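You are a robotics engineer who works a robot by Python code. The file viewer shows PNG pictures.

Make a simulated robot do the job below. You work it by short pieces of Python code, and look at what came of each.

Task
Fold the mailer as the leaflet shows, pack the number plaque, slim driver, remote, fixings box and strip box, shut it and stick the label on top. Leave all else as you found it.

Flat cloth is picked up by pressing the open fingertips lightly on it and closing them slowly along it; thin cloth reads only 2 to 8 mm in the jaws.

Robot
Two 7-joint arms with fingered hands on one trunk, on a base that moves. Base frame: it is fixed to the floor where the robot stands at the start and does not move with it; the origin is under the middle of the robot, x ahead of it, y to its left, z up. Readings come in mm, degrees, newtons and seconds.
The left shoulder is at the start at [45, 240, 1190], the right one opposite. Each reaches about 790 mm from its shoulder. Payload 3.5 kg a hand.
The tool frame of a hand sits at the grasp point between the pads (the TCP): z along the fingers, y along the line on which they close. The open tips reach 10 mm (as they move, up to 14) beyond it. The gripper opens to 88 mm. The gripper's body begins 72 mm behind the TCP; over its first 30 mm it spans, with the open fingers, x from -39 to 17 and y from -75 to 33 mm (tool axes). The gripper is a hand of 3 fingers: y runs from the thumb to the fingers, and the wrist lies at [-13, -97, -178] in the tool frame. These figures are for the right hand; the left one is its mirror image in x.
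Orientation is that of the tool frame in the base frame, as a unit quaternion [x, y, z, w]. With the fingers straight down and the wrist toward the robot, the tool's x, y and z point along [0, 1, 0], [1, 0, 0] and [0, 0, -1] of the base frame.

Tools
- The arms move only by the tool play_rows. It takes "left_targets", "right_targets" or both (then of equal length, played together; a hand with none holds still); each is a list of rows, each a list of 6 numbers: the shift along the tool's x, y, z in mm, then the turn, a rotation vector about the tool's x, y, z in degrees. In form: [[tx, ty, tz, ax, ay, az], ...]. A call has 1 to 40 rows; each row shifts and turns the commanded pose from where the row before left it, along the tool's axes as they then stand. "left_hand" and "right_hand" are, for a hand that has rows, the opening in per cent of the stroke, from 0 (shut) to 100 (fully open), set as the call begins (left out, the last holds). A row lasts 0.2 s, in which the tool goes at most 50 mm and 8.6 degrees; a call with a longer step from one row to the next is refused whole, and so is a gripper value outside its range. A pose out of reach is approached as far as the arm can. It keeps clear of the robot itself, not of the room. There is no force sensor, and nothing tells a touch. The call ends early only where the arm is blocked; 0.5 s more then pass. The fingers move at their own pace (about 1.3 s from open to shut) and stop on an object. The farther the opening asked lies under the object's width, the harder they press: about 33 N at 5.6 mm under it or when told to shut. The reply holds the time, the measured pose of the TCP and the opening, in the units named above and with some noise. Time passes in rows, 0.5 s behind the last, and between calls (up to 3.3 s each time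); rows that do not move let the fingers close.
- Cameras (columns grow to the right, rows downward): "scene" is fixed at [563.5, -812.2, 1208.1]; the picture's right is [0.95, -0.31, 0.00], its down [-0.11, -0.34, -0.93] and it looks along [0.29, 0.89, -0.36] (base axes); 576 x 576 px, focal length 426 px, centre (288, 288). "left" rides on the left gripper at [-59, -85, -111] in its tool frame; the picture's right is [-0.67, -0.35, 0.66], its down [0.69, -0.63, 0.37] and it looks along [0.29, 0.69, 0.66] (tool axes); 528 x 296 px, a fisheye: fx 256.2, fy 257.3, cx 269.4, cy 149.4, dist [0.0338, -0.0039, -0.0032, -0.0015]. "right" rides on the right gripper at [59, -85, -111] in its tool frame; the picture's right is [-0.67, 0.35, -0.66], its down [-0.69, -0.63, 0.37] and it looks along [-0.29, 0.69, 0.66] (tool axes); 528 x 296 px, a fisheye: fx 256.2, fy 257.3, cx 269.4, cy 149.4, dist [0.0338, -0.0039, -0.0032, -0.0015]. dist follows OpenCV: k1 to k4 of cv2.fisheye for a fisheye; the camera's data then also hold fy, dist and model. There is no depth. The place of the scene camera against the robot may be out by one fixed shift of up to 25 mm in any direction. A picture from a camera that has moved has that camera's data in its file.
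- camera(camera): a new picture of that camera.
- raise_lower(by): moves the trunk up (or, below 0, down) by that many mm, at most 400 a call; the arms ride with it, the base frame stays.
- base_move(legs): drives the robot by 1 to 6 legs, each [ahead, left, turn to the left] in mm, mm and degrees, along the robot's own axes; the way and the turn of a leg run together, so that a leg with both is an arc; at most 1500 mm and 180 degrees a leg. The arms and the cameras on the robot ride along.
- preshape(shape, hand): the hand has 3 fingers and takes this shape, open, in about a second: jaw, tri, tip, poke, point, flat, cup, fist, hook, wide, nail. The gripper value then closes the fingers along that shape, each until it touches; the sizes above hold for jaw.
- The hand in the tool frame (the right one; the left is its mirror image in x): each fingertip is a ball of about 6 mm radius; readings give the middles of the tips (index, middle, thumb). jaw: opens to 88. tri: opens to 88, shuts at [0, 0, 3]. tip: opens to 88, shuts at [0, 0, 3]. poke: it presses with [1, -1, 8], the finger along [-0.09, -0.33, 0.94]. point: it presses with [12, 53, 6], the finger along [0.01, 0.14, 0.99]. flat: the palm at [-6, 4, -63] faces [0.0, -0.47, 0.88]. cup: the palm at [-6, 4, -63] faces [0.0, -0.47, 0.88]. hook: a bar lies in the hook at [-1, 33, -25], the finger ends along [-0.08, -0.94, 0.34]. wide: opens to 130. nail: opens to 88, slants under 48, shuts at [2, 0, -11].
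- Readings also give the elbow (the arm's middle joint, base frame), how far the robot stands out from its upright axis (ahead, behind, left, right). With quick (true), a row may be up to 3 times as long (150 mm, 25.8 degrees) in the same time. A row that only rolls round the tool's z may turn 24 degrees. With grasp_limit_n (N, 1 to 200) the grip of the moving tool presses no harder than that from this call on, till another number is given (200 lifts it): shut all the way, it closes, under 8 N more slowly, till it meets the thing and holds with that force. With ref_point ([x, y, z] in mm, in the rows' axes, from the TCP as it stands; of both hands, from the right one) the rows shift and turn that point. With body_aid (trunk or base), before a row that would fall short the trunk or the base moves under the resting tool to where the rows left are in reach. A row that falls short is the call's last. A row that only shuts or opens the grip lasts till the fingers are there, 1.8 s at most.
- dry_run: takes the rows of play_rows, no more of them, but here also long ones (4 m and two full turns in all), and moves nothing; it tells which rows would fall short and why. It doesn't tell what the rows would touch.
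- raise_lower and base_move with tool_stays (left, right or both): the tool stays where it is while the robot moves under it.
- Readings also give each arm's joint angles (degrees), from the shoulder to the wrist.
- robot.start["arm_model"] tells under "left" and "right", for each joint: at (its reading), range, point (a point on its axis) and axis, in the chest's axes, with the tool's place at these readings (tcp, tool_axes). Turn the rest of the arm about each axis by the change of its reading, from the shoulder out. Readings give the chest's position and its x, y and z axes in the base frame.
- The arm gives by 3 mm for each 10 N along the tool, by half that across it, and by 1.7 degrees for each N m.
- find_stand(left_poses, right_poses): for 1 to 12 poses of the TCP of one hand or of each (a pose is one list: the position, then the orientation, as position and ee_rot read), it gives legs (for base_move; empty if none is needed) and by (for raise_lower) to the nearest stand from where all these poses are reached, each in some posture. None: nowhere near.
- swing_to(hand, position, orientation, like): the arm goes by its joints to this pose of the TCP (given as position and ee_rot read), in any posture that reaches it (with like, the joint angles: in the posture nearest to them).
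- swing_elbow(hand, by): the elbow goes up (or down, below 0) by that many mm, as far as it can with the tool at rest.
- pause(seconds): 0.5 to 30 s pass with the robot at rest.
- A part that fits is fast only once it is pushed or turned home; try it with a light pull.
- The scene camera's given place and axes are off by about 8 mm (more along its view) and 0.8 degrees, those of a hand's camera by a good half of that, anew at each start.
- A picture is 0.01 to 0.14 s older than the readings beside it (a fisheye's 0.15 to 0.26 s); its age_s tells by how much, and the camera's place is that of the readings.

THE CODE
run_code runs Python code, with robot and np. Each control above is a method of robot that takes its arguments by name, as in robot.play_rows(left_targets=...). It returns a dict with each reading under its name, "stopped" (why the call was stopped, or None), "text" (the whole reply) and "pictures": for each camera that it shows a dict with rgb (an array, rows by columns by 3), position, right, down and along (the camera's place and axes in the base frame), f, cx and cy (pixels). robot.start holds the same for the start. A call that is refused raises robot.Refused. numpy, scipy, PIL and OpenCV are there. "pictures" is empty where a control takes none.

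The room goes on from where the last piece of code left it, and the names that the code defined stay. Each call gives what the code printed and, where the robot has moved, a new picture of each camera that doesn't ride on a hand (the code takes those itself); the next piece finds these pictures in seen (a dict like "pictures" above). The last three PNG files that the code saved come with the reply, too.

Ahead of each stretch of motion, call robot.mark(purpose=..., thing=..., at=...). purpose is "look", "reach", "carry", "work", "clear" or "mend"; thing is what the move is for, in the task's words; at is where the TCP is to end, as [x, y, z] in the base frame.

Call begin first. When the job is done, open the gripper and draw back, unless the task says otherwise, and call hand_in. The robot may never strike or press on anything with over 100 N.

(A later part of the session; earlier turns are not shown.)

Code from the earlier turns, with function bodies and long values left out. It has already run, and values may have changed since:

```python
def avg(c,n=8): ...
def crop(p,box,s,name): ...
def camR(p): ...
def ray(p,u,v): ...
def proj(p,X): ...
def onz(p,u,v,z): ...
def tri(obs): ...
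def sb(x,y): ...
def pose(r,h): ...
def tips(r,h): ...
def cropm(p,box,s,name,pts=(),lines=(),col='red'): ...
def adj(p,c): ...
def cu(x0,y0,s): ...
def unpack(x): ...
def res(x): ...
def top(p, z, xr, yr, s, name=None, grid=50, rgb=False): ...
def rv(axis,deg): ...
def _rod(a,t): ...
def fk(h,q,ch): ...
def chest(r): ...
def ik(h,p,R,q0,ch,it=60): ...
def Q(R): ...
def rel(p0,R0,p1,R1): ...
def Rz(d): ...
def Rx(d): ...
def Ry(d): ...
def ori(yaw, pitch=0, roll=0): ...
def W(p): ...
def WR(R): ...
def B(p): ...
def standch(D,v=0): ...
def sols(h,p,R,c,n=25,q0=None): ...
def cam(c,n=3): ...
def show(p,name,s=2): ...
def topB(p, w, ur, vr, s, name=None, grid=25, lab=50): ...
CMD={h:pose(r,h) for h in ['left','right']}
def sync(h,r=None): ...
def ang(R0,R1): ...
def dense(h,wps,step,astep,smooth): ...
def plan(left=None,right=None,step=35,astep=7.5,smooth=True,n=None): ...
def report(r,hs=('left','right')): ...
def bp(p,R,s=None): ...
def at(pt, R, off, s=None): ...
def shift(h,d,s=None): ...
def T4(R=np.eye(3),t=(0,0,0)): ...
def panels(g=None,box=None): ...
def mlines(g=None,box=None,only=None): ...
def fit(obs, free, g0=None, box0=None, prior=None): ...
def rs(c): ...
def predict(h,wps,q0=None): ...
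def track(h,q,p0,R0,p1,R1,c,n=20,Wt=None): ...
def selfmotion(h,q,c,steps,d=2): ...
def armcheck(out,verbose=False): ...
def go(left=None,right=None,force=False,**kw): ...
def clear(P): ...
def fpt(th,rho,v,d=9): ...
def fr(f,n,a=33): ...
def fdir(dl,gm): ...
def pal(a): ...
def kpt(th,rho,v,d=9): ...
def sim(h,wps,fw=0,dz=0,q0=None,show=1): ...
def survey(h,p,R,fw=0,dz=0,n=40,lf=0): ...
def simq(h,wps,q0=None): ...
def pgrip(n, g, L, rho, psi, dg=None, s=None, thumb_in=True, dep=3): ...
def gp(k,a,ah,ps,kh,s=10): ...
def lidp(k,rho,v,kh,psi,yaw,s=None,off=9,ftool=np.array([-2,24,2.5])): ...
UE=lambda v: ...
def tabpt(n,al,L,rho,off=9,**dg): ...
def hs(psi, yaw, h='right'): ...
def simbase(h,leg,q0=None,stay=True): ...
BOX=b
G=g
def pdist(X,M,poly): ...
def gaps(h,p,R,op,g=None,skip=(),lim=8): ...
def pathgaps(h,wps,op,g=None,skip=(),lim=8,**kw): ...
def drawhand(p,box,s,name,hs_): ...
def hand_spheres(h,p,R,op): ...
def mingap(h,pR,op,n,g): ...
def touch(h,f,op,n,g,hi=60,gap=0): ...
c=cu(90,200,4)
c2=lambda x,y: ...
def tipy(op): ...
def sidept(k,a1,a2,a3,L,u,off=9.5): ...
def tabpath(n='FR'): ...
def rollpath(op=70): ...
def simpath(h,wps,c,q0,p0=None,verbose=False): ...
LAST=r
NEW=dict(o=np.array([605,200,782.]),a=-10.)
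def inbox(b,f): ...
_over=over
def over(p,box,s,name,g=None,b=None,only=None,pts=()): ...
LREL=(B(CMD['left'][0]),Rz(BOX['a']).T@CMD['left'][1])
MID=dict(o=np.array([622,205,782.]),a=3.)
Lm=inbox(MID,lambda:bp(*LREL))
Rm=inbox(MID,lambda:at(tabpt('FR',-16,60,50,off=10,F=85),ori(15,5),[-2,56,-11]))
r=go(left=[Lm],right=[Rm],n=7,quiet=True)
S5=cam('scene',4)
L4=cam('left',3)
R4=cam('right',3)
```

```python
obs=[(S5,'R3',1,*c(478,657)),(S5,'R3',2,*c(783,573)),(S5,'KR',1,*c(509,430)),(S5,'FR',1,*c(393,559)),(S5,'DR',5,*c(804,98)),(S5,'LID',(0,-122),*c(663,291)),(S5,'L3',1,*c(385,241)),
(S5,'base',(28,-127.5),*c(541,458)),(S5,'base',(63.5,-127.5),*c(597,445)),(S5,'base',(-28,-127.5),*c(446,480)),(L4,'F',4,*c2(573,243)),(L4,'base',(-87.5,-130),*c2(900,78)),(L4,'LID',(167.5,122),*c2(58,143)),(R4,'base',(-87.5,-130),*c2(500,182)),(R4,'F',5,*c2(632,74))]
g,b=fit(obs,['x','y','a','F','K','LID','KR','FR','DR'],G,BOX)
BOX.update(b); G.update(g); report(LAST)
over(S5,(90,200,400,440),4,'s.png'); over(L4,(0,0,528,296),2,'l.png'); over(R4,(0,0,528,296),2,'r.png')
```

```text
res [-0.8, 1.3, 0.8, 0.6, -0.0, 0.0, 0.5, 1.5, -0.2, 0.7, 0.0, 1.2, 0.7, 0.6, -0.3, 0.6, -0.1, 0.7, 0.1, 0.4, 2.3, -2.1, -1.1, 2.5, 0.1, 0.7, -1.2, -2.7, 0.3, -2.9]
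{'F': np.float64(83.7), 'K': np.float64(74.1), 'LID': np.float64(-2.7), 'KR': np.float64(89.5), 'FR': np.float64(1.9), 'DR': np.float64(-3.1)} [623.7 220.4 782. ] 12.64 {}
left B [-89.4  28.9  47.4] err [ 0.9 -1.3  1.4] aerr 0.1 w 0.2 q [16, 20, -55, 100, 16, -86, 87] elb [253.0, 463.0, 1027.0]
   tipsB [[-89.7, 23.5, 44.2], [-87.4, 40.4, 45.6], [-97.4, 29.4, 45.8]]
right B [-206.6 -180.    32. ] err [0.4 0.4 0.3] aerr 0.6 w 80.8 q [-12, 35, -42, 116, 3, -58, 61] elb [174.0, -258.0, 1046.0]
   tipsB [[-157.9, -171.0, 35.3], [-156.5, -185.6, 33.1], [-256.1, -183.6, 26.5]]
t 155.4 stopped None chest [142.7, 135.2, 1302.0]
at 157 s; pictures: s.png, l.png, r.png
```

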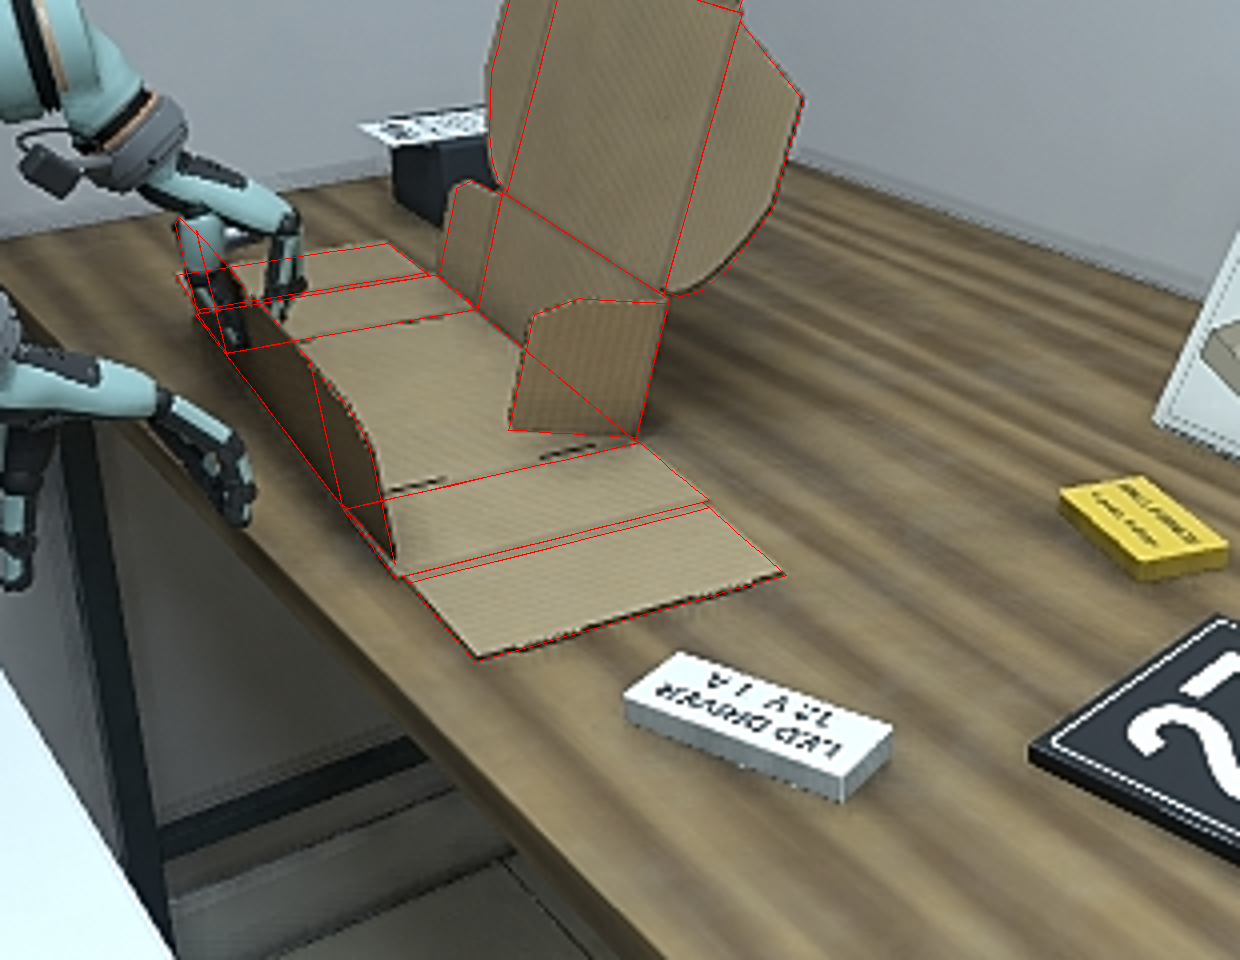

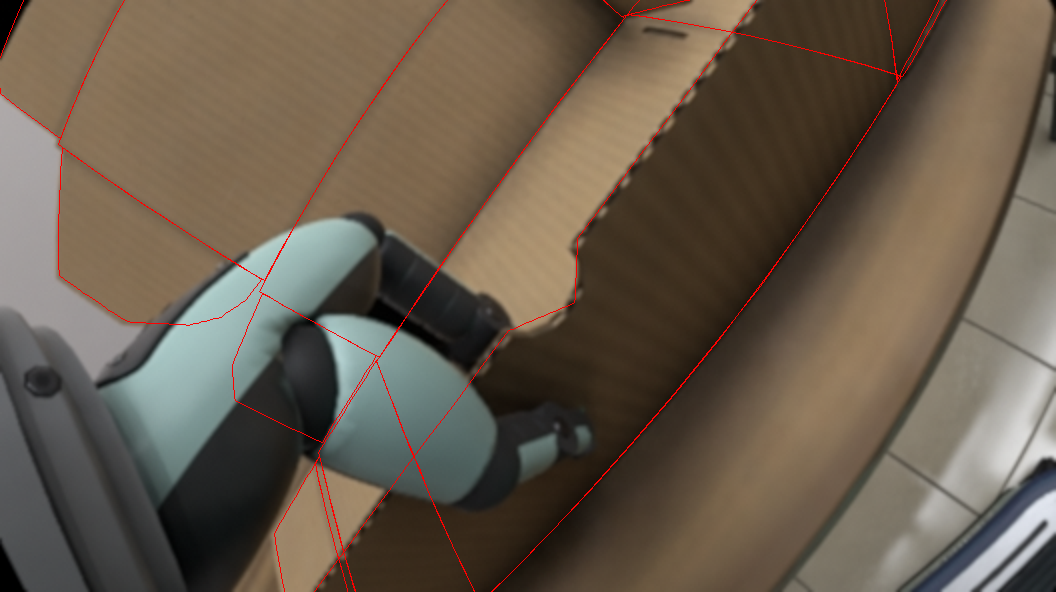

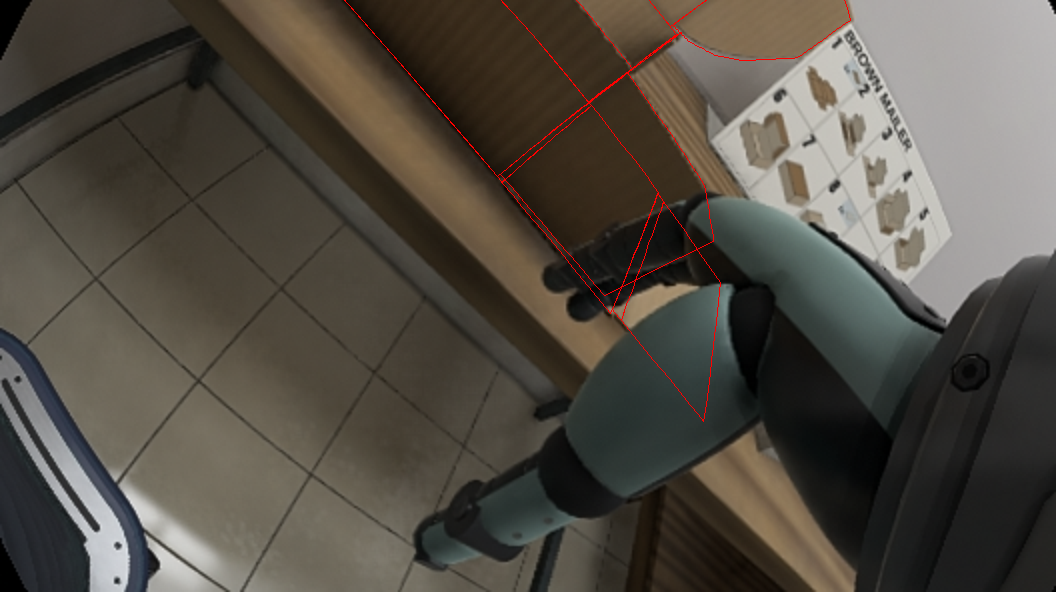

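```python
TP=[(-8,8,48),(20,20,48),(50,40,48),(80,58,48),(105,72,48),(133,82,48)]
wp=[]
for al,yw,rho in TP:
    f=lambda of: at(tabpt('FR',al,60,rho,off=of),ori(yw,6),[-2,56,-11])
    of=touch('right',f,100,'FR',{'FR':al}); wp.append(f(of)); print(al,of,B(wp[-1][0]).round(),gaps('right',*wp[-1],100,{'FR':al},lim=14))
go(right=wp,dry=True)
```

```text
-8 11.0 [-166. -193.   29.] ['FR:middle2 -1']
20 9.0 [-133. -206.   32.] ['FR:index2 -1']
50 10.0 [ -96. -210.   35.] ['FR:index2 -1']
80 12.0 [ -67. -197.   37.] ['FR:index2 -0']
105 13.0 [ -51. -178.   38.] ['FR:index2 -0']
133 15.0 [ -49. -154.   37.] ['FR:index2 -0']
right: cab 130/191 wall 781/667 elbow zmin 1047 wrist zmin 978 end elb [ 515. -114. 1241.] q [  78.   25. -144.   64.   36.   41.   24.] e 0.0
DRY 12 every row is in reach
right fingertips at the last pose, as now bent (base frame): [[602.0, 107.0, 824.0], [617.0, 110.0, 823.0], [614.0, 9.0, 814.0]]
at 159 s; pictures: scene
```

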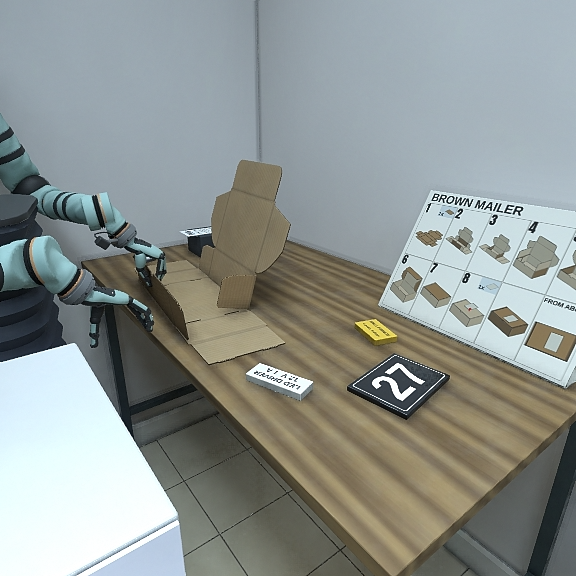

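```python
def tabwps(TP,pt):
    wp=[]
    for al,yw,rho in TP:
        f=lambda of: at(tabpt('FR',al,60,rho,off=of),ori(yw,pt),[-2,56,-11])
        wp.append(f(touch('right',f,100,'FR',{'FR':al})))
    return wp
q0=LAST['right_joint angles']
for pt,ys in ((6,(8,20,40,58,72,82)),(2,(8,18,34,48,58,64)),(0,(8,20,40,58,72,82))):
    print(pt,ys); wp=tabwps([(a,y,48) for a,y in zip((-8,20,50,80,105,133),ys)],pt); simpath('right',wp,chest(LAST),q0,CMD['right'],True)
```

```text
6 (8, 20, 40, 58, 72, 82)
   [ -4.  37. -43. 110.   9. -53.  58.] [ 217. -266. 1049.] [132. 227. 667.] 0.1
   [  8.  46. -49. 105.  21. -42.  48.] [ 279. -292. 1080.] [130. 199. 690.] 0.0
   [ 32.  54. -73.  95.  42. -20.  25.] [ 375. -297. 1144.] [138. 191. 729.] 0.2
   [  68.   45. -122.   81.   57.   14.   13.] [ 486. -217. 1232.] [196. 193. 772.] 0.2
   [  77.   32. -139.   70.   44.   33.   22.] [ 511. -150. 1245.] [294. 228. 781.] 0.2
   [  78.   25. -144.   64.   36.   41.   25.] [ 515. -115. 1240.] [331. 267. 762.] 0.1
2 (8, 18, 34, 48, 58, 64)
   [ -2.  37. -42. 111.  16. -60.  57.] [ 227. -266. 1050.] [131. 231. 667.] 0.1
   [  8.  44. -47. 106.  27. -51.  47.] [ 279. -284. 1074.] [130. 212. 689.] 0.0
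   [ 23.  50. -60.  98.  44. -36.  27.] [ 347. -292. 1115.] [134. 208. 721.] 0.1
   [ 40.  50. -77.  89.  67. -24.   3.] [ 410. -273. 1155.] [168. 209. 753.] 0.1
   [ 50.  47. -87.  84.  93. -20. -25.] [ 443. -248. 1173.] [207. 233. 754.] 0.3
   [ 50.  44. -87.  82. 100. -24. -33.] [ 448. -233. 1166.] [223. 259. 735.] 0.3
0 (8, 20, 40, 58, 72, 82)
   [ -1.  37. -42. 112.  20. -63.  57.] [ 233. -265. 1050.] [130. 233. 667.] 0.1
   [ 10.  44. -47. 106.  32. -52.  44.] [ 288. -286. 1078.] [130. 212. 689.] 0.0
   [ 28.  51. -63.  96.  55. -35.  16.] [ 365. -292. 1129.] [137. 209. 725.] 0.1
   [ 44.  49. -79.  84.  94. -28. -26.] [ 425. -264. 1163.] [181. 213. 763.] 0.2
   [ 46.  43. -75.  74. 113. -41. -50.] [ 438. -233. 1152.] [209. 246. 766.] 0.1
   [ 47.  38. -74.  69. 118. -49. -58.] [ 447. -207. 1145.] [208. 283. 746.] 0.1
at 159 s; pictures: none, as the robot has not moved
```

```python
wp=[]
for al,yw,pt in ((-8,8,7),(20,20,5),(50,36,2),(80,52,0),(105,64,0),(133,70,0)):
    f=lambda of: at(tabpt('FR',al,60,46,off=of),ori(yw,pt),[-2,56,-11])
    wp.append(f(touch('right',f,100,'FR',{'FR':al}))); print(al,gaps('right',*wp[-1],100,{'FR':al},lim=14))
robot.mark(purpose='work',thing='mailer front-right corner tab',at=wp[-1][0].round().tolist())
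r=go(left=[shift('left',[0,0,-7])],right=wp[:1],n=3)
r=go(right=wp[1:3],step=14)
S5=cam('scene',3); R4=cam('right',2); L4=cam('left',2)
over(S5,(90,200,400,440),4,'s.png',g=dict(G,FR=50)); over(R4,(0,0,528,296),2,'r.png',g=dict(G,FR=50))
```

```text
-8 ['FR:middle2 -1']
20 ['FR:index2 -1']
50 ['FR:index2 -0']
80 ['FR:index2 -1']
105 ['FR:index2 -0']
133 ['FR:index2 -1']
left B [-92.   29.8  47.5] err [-1.8 -0.4  8.5] aerr 0.5 w 0.2 q [16, 20, -55, 100, 16, -85, 87] elb [253.0, 463.0, 1027.0]
   tipsB [[-92.4, 24.4, 44.3], [-90.7, 38.7, 45.9], [-100.4, 29.6, 45.4]]
right B [-163.6 -194.6   27.2] err [ 2.  -1.2  1.3] aerr 0.5 w 80.8 q [-5, 36, -42, 110, 7, -52, 58] elb [211.0, -263.0, 1051.0]
   tipsB [[-115.5, -183.4, 32.5], [-113.3, -198.0, 30.3], [-212.6, -200.5, 19.7]]
t 160.6 stopped None chest [141.5, 136.4, 1303.9]
right B [ -99.5 -208.4   38.7] err [ 0.5 -0.4  1.7] aerr 0.8 w 80.9 q [27, 52, -65, 98, 42, -33, 30] elb [363.0, -289.0, 1130.0]
   tipsB [[-62.0, -175.9, 39.5], [-52.7, -186.0, 38.0], [-140.4, -236.8, 35.7]]
t 162.6 stopped None chest [142.6, 136.1, 1303.0]
at 163 s; pictures: scene, s.png, r.png
```

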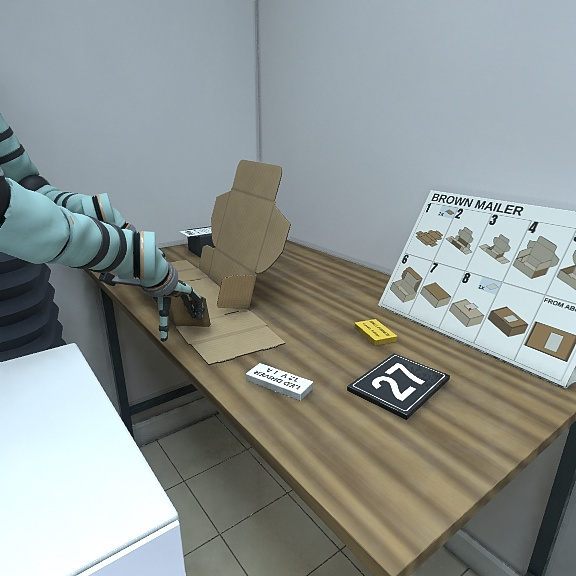

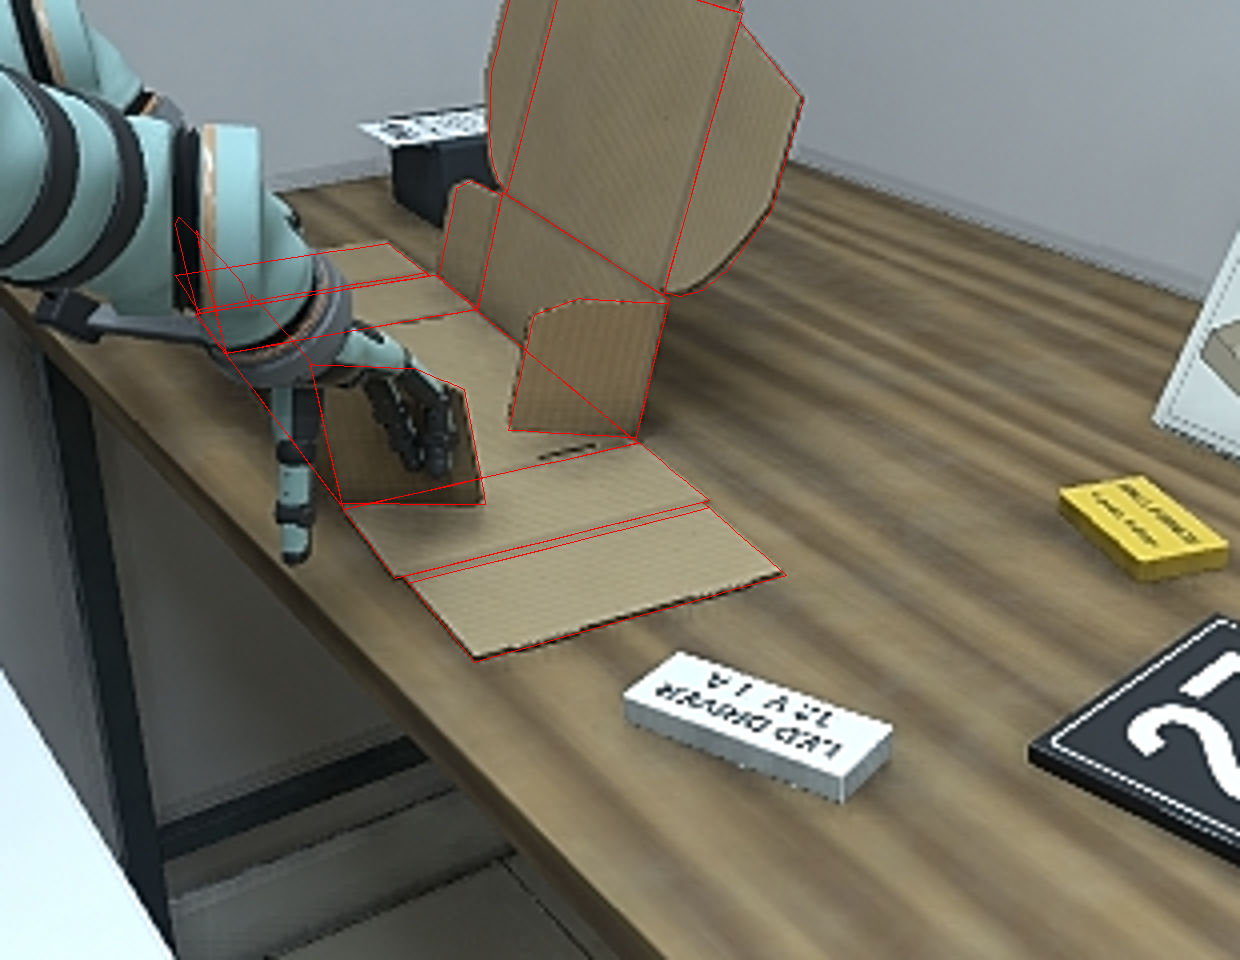

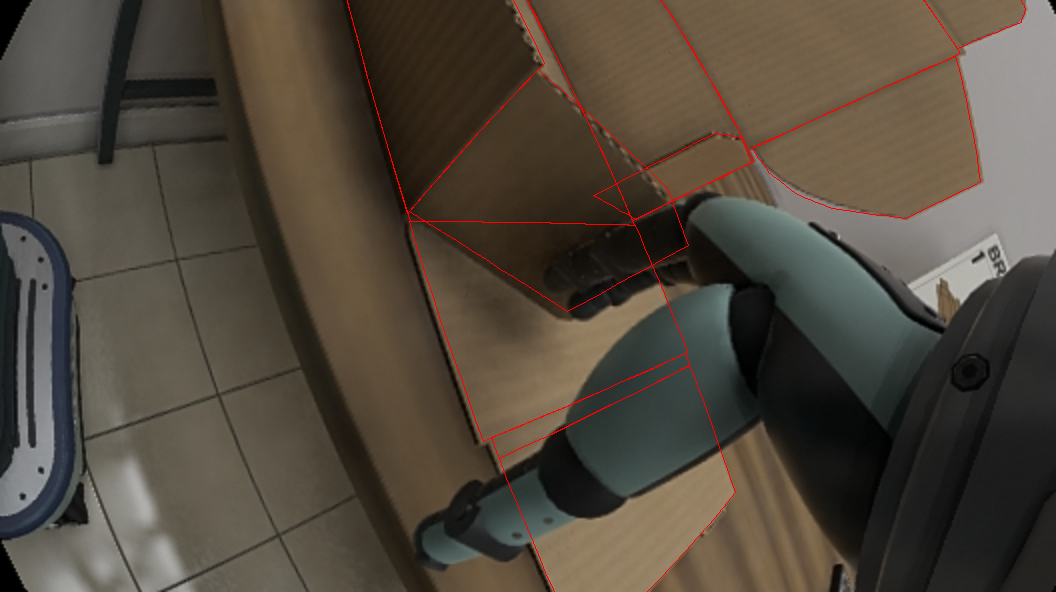

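```python
back=at(tabpt('FR',72,60,52,off=16),ori(58,0),[-2,56,-11])
r=go(right=wp[3:],step=16)
R4=cam('right',2); over(R4,(0,0,528,296),2,'r0.png',g=dict(G,FR=133))
r=go(right=[wp[4],back],step=22)
S5=cam('scene',3); R5=cam('right',3); L4=cam('left',2)
over(S5,(90,200,400,440),4,'s.png',g=dict(G,FR=90)); over(R5,(0,0,528,296),2,'r.png',g=dict(G,FR=90))
```

```text
right B [ -58.9 -152.4   41.2] err [ 0.8 -0.4  0.6] aerr 0.6 w 80.1 q [53, 43, -89, 79, 109, -27, -43] elb [459.0, -220.0, 1176.0]
   tipsB [[-46.2, -104.5, 40.2], [-32.7, -108.2, 38.2], [-76.9, -199.0, 40.1]]
t 167.1 stopped None chest [143.6, 135.5, 1302.4]
right B [ -72.9 -211.2   46.8] err [-0.2 -1.   0.4] aerr 0.5 w 82.1 q [54, 52, -95, 86, 101, -16, -31] elb [448.0, -264.0, 1200.0]
   tipsB [[-50.8, -166.7, 46.0], [-38.4, -173.1, 44.0], [-99.8, -253.2, 45.4]]
t 168.8 stopped None chest [142.9, 135.0, 1303.0]
at 169 s; pictures: scene, r0.png, s.png, r.png
```

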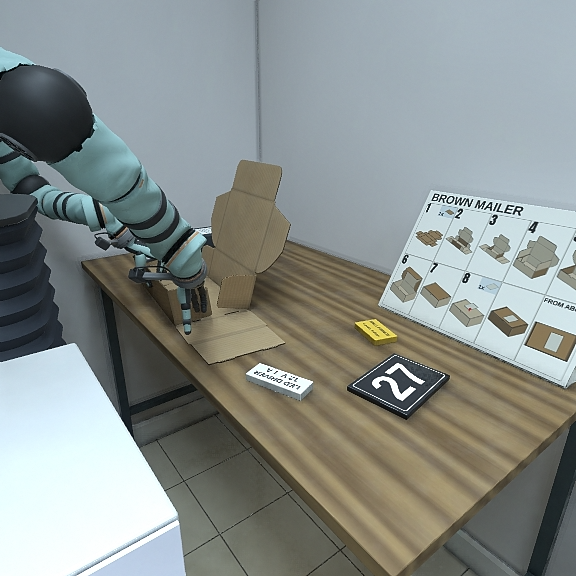

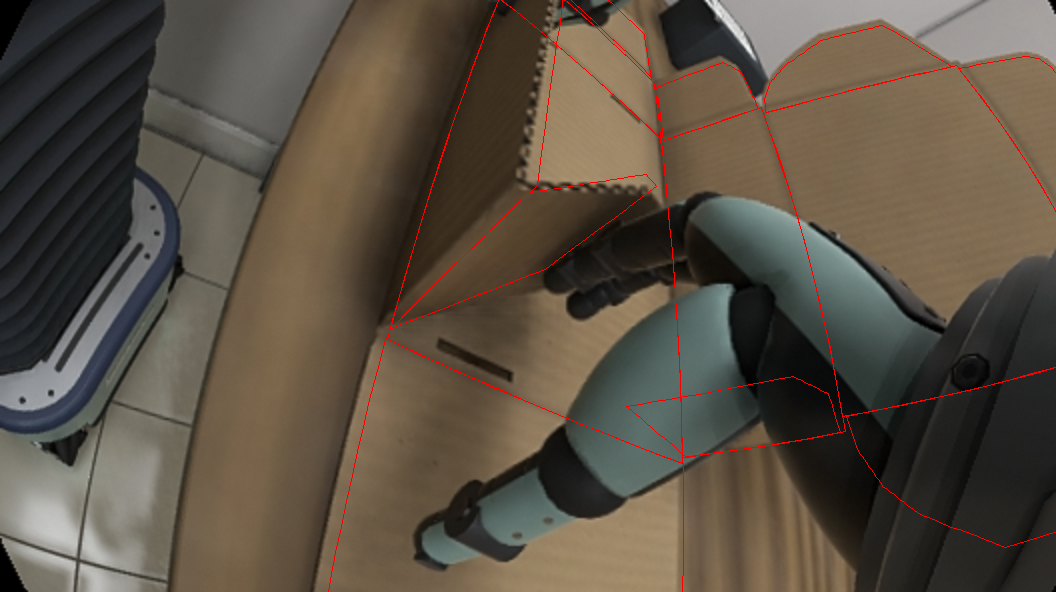

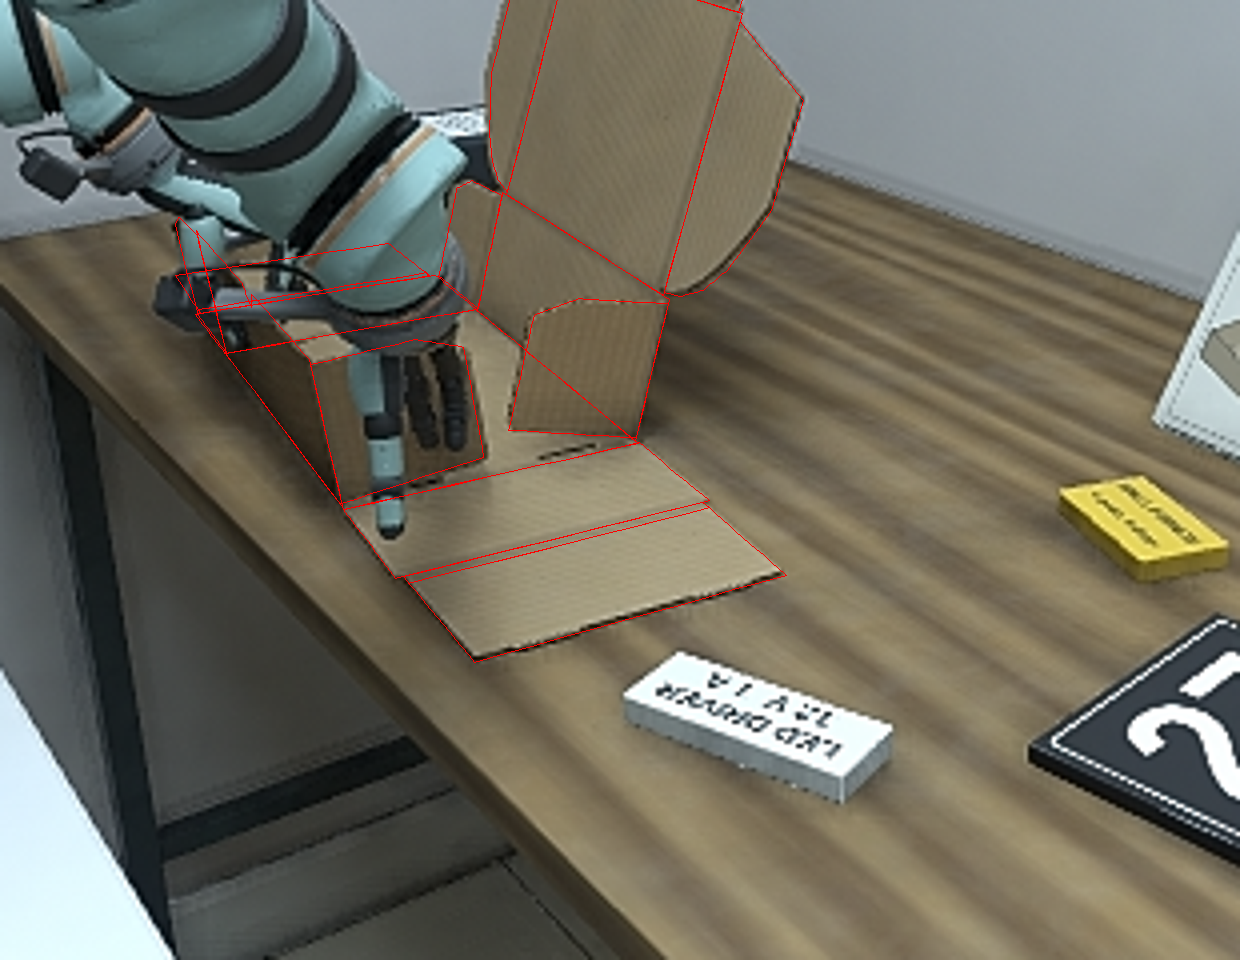

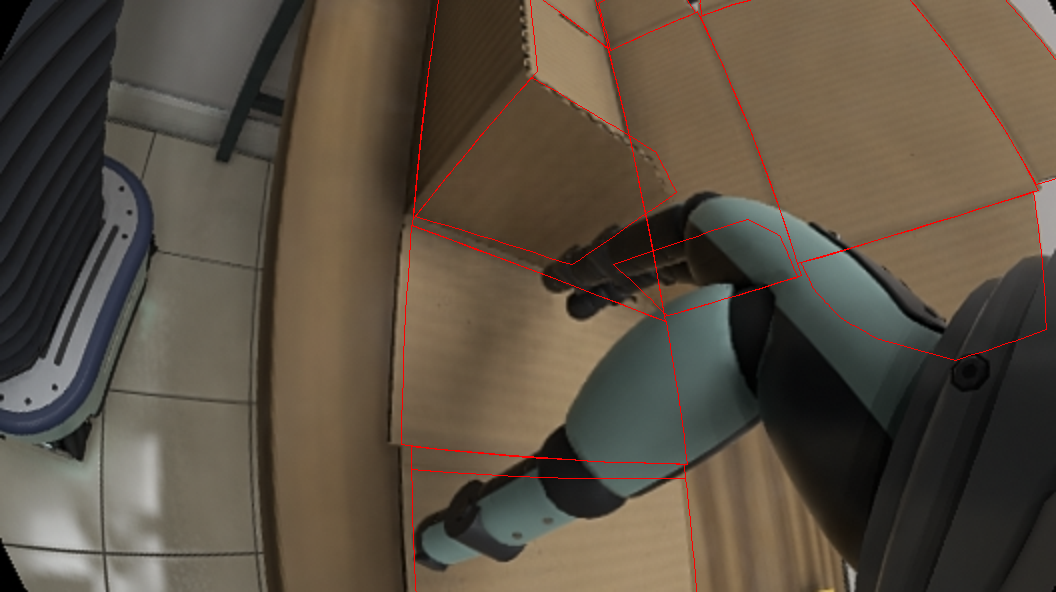

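```python
G['FR']=90.
def rollwps(k='R',yaws=(50,52,58,66,74,80,84,86),pts=(35,35,33,25,16,10,5,0),op=100,op2=72):
    h='right' if k=='R' else 'left'; s=1 if k=='R' else -1; o=[]; st=[]
    S_=[(-1,0,0,None,-45),(8,6,6,None,-42),(25,15,15,58,-35),(58,15,15,58,-20),(90,15,15,58,-5),(91,45,30,58,0),(91,80,35,58,0),(90,90,45,72,0)]
    for i,((a1,a2,a3,L,u),yw,pt) in enumerate(zip(S_,yaws,pts)):
        R=ori(s*yw,pt); o_=op if i<4 else op2; g={k+'1':a1,k+'2':a2,k+'3':a3}
        if L is None: w=at(sidept(k,a1,a2,a3,84,u-18,off=9),R,[0,54,-28])
        else:
            f=lambda of: at(sidept(k,a1,a2,a3,L,u,off=of),R,[-2*s,tipy(o_),2.5]); w=f(touch(h,f,o_,k+'3',g))
        o.append(w); st.append((g,o_))
    return o,st
def trial(b,yaws,pts,verbose=True):
    def f():
        wp,st=rollwps('R',yaws,pts)
        pre=[at([-85,-345,50],ori(yaws[0],18),[-2,50,2]),at([-70,-330,-25],ori(yaws[0],pts[0]),[-2,50,2])]
        if verbose:
            for w,(g,o_) in zip(wp,st): print(B(w[0]).round(),gaps('right',*w,o_,g,lim=10))
        simpath('right',pre+wp,chest(LAST),LAST['right_joint angles'],CMD['right'],True)
    inbox(b,f)
trial(NEW,(50,52,58,66,74,80,84,86),(35,35,33,25,16,10,5,0))
print(); trial(NEW,(45,48,54,62,70,76,80,84),(32,32,30,20,10,5,0,0),False)
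```

```text
[ -81. -335.  -66.] ['R3:index1 -5']
[ -77. -333.  -19.] ['R3:index1 -5']
[ -60. -304.   54.] ['R3:index2 -1']
[ -41. -238.  121.] ['R3:index2 -1']
[ -17. -146.  143.] ['R3:index3 -1']
[  -9. -109.  112.] ['R3:index3 -1']
[ -6. -91. 102.] ['R1:thumb3 2', 'R2:thumb3 -2', 'R3:thumb3 -0']
[ -5. -70.  82.] ['R2:thumb3 8', 'R3:thumb3 -2']
   [-23.  65. -37. 106.  33.   9.   0.] [ 158. -368. 1169.] [214.  59. 784.] 0.3
   [ -7.  47. -53.  67.  14.  51.  -6.] [ 200. -305. 1081.] [143.  54. 853.] 0.2
   [ -3.  42. -54.  62.  14.  50.  -5.] [ 217. -285. 1064.] [134.  54. 843.] 0.2
   [ -7.  50. -51.  77.  17.  41.  -3.] [ 208. -319. 1094.] [134.  63. 843.] 0.0
   [ -4.  61. -50.  97.  23.  25.   3.] [ 226. -353. 1138.] [151.  63. 847.] 0.0
   [ 11.  68. -56. 113.  33.  -0.  15.] [ 289. -360. 1173.] [190.  65. 810.] 0.1
   [ 40.  60. -73. 111.  47. -19.  22.] [ 396. -309. 1187.] [225. 133. 742.] 0.1
   [ 54.  51. -88. 100.  58. -18.  15.] [ 450. -257. 1198.] [239. 248. 710.] 0.1
   [ 63.  45. -98.  94.  68. -17.  10.] [ 481. -218. 1219.] [252. 291. 688.] 0.1
   [  68.   37. -103.   87.   77.  -18.    6.] [ 499. -175. 1222.] [281. 323. 660.] 0.0

   [-29.  58. -28. 108.  24.   3.   9.] [ 124. -352. 1152.] [200.  75. 784.] 0.3
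   [-15.  44. -41.  73.  10.  39.  -0.] [ 164. -298. 1077.] [148.  74. 838.] 0.1
   [-11.  40. -42.  68.  10.  38.  -0.] [ 182. -279. 1060.] [140.  74. 826.] 0.1
   [-13.  47. -41.  82.  12.  30.   3.] [ 175. -311. 1088.] [140.  77. 826.] 0.0
   [-11.  58. -40. 101.  18.  15.  11.] [ 195. -346. 1127.] [151.  77. 834.] 0.0
   [  7.  66. -50. 118.  31. -14.  24.] [ 276. -360. 1165.] [180.  78. 795.] 0.1
   [ 36.  57. -66. 114.  51. -36.  27.] [ 389. -305. 1170.] [216. 154. 724.] 0.1
   [ 45.  48. -74. 102.  60. -36.  19.] [ 431. -258. 1166.] [219. 271. 693.] 0.0
   [ 49.  43. -81.  93.  68. -34.   9.] [ 447. -230. 1162.] [219. 308. 684.] 0.0
   [ 53.  38. -83.  88.  75. -35.   4.] [ 465. -199. 1167.] [220. 317. 658.] 0.0
at 169 s; pictures: none, as the robot has not moved
```

```python
NEW=dict(o=np.array([596,196,782.]),a=-10.)
def rollwps(k='R',yaws=(28,30,38,52,68,78,82,86),pts=(35,35,33,25,14,8,3,0),op=100,op2=72):
    h='right' if k=='R' else 'left'; s=1 if k=='R' else -1; o=[]; st=[]
    S_=[(0,0,0,48,-60),(9,5,5,48,-60),(27,13,13,50,-58),(58,15,15,56,-42),(90,15,15,58,-15),(91,45,30,58,-3),(91,80,35,56,0),(90,90,45,72,0)]
    for i,((a1,a2,a3,L,u),yw,pt) in enumerate(zip(S_,yaws,pts)):
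        R=ori(s*yw,pt); o_=op if i<4 else op2; g={k+'1':a1,k+'2':a2,k+'3':a3}
        f=lambda of: at(sidept(k,a1,a2,a3,L,u,off=of),R,[-2*s,tipy(o_),2.5]); w=f(touch(h,f,o_,k+'3',g))
        o.append(w); st.append((g,o_))
    return o,st
def trial(b,yaws,pts,verbose=True):
    def f():
        wp,st=rollwps('R',yaws,pts)
        pre=[at([-125,-290,45],ori(yaws[0],15),[-2,50,2]),at([-100,-295,-28],ori(yaws[0],pts[0]),[-2,50,2])]
        if verbose:
            for w,(g,o_) in zip(wp,st): print(B(w[0]).round(),B(w[0]+w[1]@[-2,tipy(o_),2]).round(),gaps('right',*w,o_,g,lim=14))
            for w in pre: print(gaps('right',*w,100,lim=20),(w[0]+w[1]@[59,-90,-119]).round(),(w[0]+w[1]@[-13,-97,-178]).round())
        simpath('right',pre+wp,chest(LAST),LAST['right_joint angles'],CMD['right'],True)
    inbox(b,f)
trial(NEW,(32,34,42,54,68,78,82,86),(35,35,33,25,14,8,3,0))
```

```text
[ -97. -298.  -70.] [ -60. -278.  -43.] ['R3:middle1 -1']
[ -96. -308.  -31.] [ -60. -286.   -4.] ['R3:index1 -0']
[ -92. -296.   45.] [ -58. -268.   70.] ['R3:index1 -0']
[ -71. -235.  119.] [ -42. -199.  138.] ['R3:index2 -0']
[ -31. -146.  145.] [ -15. -112.  152.] ['R3:index3 -0']
[ -13. -109.  114.] [ -3. -72. 117.] ['R1:thumb3 14', 'R2:thumb3 13', 'R3:index3 -1']
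[  -7. -107.   73.] [ -0. -70.  73.] ['FR:thumb3 5', 'R1:thumb3 3', 'R2:thumb2 6', 'R3:middle3 -1']
[ -5. -70.  82.] [  0. -32.  80.] ['R2:thumb3 8', 'R3:thumb3 -2']
[] [245. -74. 908.] [ 252. -149.  963.]
['R3:middle2 12'] [253. -90. 773.] [ 243. -171.  817.]
   [-41.  36. -23. 118.  -9. -17.  35.] [  35. -267. 1109.] [163. 154. 727.] 0.2
   [-31.  15. -11.  77. -29.  37.  14.] [  66. -178. 1043.] [216. 166. 695.] 0.2
   [-24.  14. -11.  70. -28.  35.  14.] [ 104. -171. 1025.] [225. 162. 695.] 0.2
   [-28.  20. -13.  82. -28.  29.  22.] [  84. -200. 1042.] [213. 147. 701.] 0.0
   [-30.  36. -21. 104. -24.  12.  37.] [  87. -273. 1081.] [180. 132. 721.] 0.0
   [ -8.  60. -43. 122.  -8. -16.  55.] [ 214. -352. 1136.] [168. 132. 765.] 0.1
   [ 39.  61. -75. 118.  26. -29.  50.] [ 391. -315. 1188.] [188. 164. 722.] 0.2
   [ 58.  52. -94. 104.  40. -19.  39.] [ 459. -255. 1215.] [240. 252. 702.] 0.1
   [  65.   44. -105.   94.   46.  -13.   33.] [ 483. -215. 1221.] [269. 291. 696.] 0.1
   [  76.   35. -116.   89.   55.   -9.   33.] [ 512. -156. 1253.] [284. 298. 661.] 0.1
at 169 s; pictures: none, as the robot has not moved
```

```python
pl=B(CMD['left'][0]); print(pl)
L1_=(np.r_[CMD['left'][0][:2]+[-3,0],782+48.5],CMD['left'][1])
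L2_=inbox(NEW,lambda:bp([pl[0],pl[1],48.5],ori(-4)))
pre=inbox(NEW,lambda:[at([-125,-290,45],ori(32,15),[-2,50,2]),at([-100,-295,-28],ori(32,35),[-2,50,2])])
Rmid=(np.array([500,-70,845.]),ori(45,5))
print(L2_[0],CMD['right'][0],pre[0][0])
robot.mark(purpose='carry',thing='mailer (right flap over the table edge)',at=L2_[0].round().tolist())
r=go(left=[L1_],right=[(CMD['right'][0]+[-8,-35,8],CMD['right'][1])],n=2,quiet=True)
r=go(left=[L2_],right=[Rmid,pre[0]],n=9,quiet=True)
BOX.update(NEW); report(r)
S5=cam('scene',4); L4=cam('left',3); R4=cam('right',3)
over(S5,(60,200,370,440),4,'s.png'); over(L4,(0,0,528,296),2,'l.png'); over(R4,(0,0,528,296),2,'r.png')
```

```text
[-90.29778185  30.23732735  39.        ]
[512.32470115 241.45799967 830.5       ] [ 5.98769777e+02 -5.88337324e-01  8.28367932e+02] [376.53235894 -84.31987826 815.9908994 ]
left B [-92.4  28.7  49.4] err [-2.1 -1.5  0.9] aerr 0.2 w 0.2 q [20, 31, -61, 106, 22, -73, 74] elb [262.0, 516.0, 1052.0]
   tipsB [[-92.2, 23.3, 46.2], [-90.3, 36.8, 45.5], [-100.4, 28.8, 47.8]]
right B [-168.5 -311.    34.6] err [-1.   3.2  0.6] aerr 0.5 w 82.1 q [-41, 36, -24, 118, -12, -18, 38] elb [37.0, -265.0, 1111.0]
   tipsB [[-130.2, -281.7, 46.6], [-121.5, -292.6, 44.9], [-209.5, -335.7, 20.4]]
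t 172.8 stopped None chest [143.5, 136.6, 1302.2]
at 173 s; pictures: scene, s.png, l.png, r.png
```

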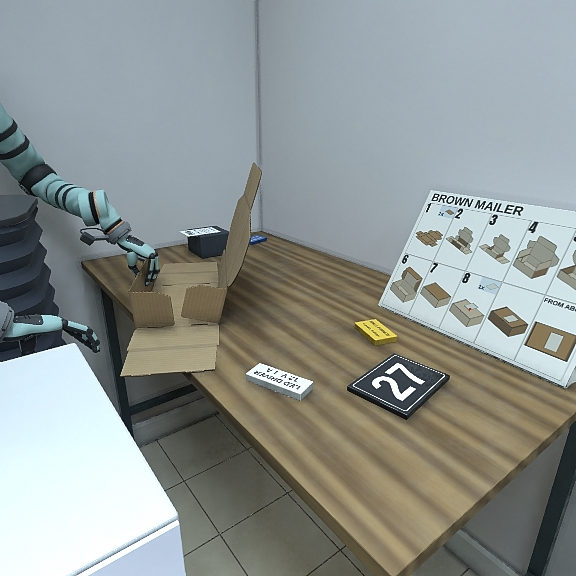

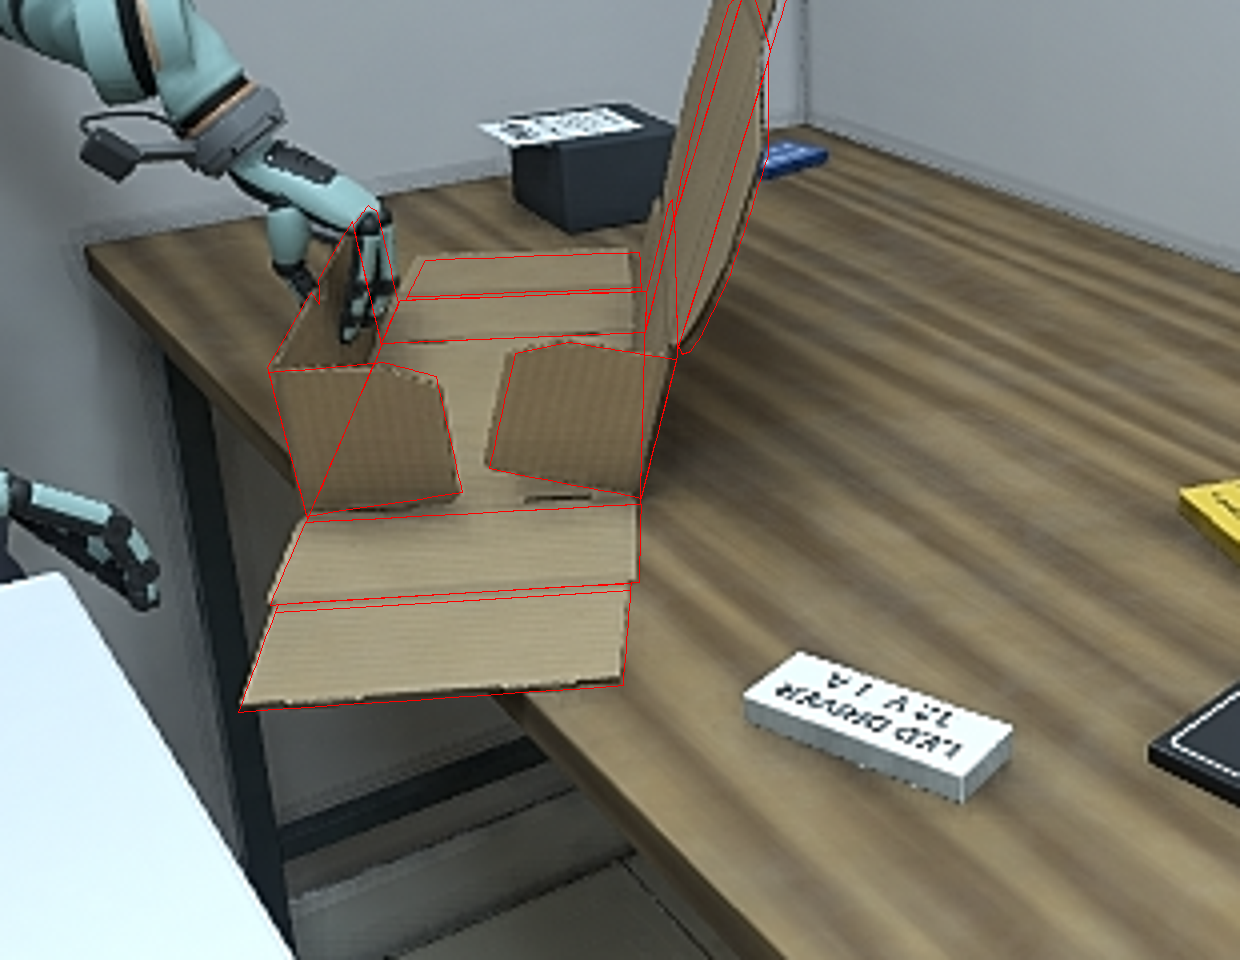

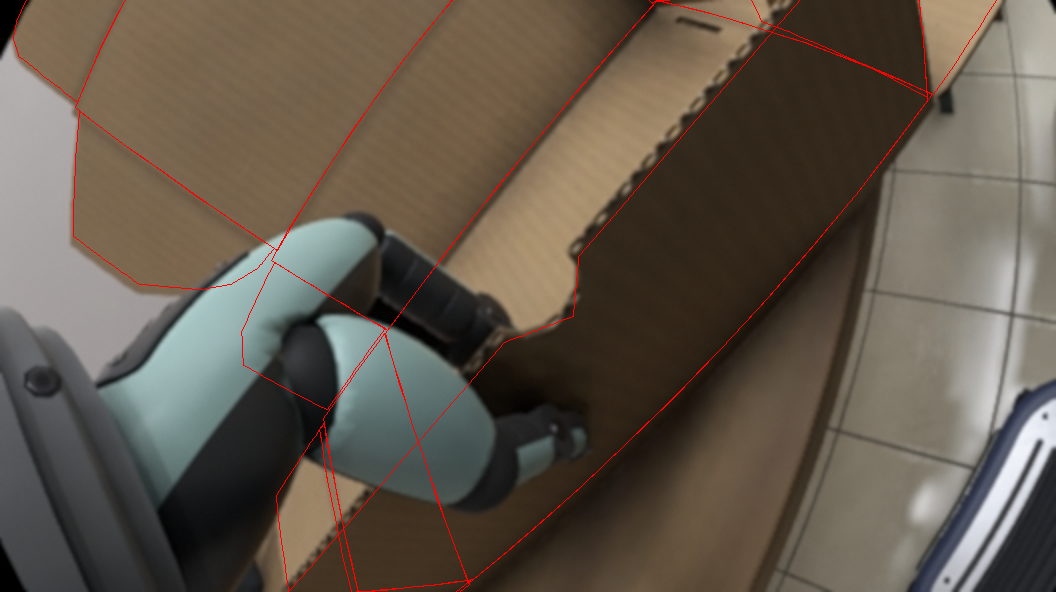

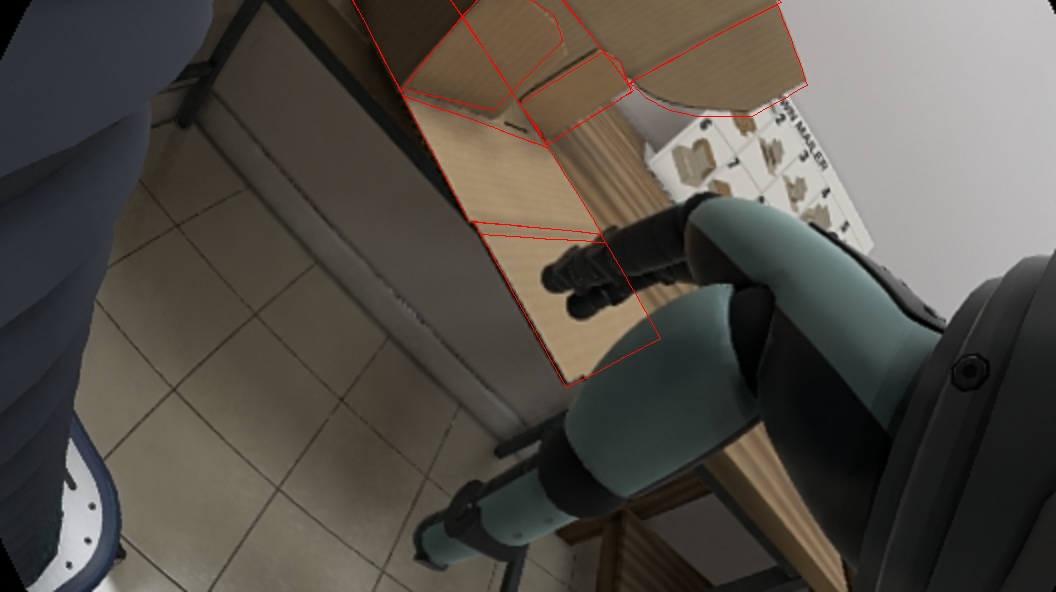

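```python
c=cu(60,200,4)
obs=[(S5,'R3',1,*c(241,706)),(S5,'R3',2,*c(621,681)),(S5,'KR',1,*c(486,466)),(S5,'KR',3,*c(566,342)),(S5,'FR',1,*c(459,495)),(S5,'F',5,*c(273,368)),(S5,'L3',1,*c(632,250)),(S5,'L3',2,*c(412,257)),
(S5,'base',(28,-127.5),*c(526,499)),(S5,'base',(63.5,-127.5),*c(592,496)),(S5,'base',(87.5,-130),*c(641,495)),(L4,'F',4,*c2(573,247)),(L4,'base',(-87.5,-130),*c2(930,98)),(L4,'LID',(167.5,122),*c2(77,105)),(R4,'base',(-87.5,-130),*c2(402,90)),(R4,'R3',1,*c2(566,383)),(R4,'FR',1,*c2(497,117))]
g,b=fit(obs,['x','y','a','F','K','LID','KR','FR'],G,BOX)
BOX.update(b); G.update(g); report(LAST)
over(S5,(60,200,370,440),4,'s.png')
```

```text
res [-0.2, 1.6, 1.0, 0.9, 0.8, 0.4, 0.2, -0.2, 0.8, 1.6, 0.1, -0.2, 1.0, 0.6, 2.4, 0.9, 0.7, 1.5, 0.8, 1.3, -0.3, 1.4, 0.3, 1.1, -0.8, 1.3, 0.5, 2.3, -0.6, 1.1, 0.8, 2.5, -1.8, 0.5]
{'F': np.float64(85.9), 'K': np.float64(74.4), 'LID': np.float64(-4.9), 'KR': np.float64(91.3), 'FR': np.float64(86.9)} [595.  196.5 782. ] -9.65 {}
left B [-91.1  29.   49.4] err [-2.1 -1.5  0.9] aerr 0.2 w 0.2 q [20, 31, -61, 106, 22, -73, 74] elb [262.0, 516.0, 1052.0]
   tipsB [[-90.9, 23.5, 46.2], [-89.0, 37.0, 45.5], [-99.1, 29.1, 47.8]]
right B [-169.3 -310.2   34.6] err [-1.   3.2  0.6] aerr 0.5 w 82.1 q [-41, 36, -24, 118, -12, -18, 38] elb [37.0, -265.0, 1111.0]
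   tipsB [[-130.9, -281.1, 46.6], [-122.2, -292.1, 44.9], [-210.5, -334.7, 20.4]]
t 172.8 stopped None chest [143.5, 136.6, 1302.2]
at 173 s; pictures: s.png
```

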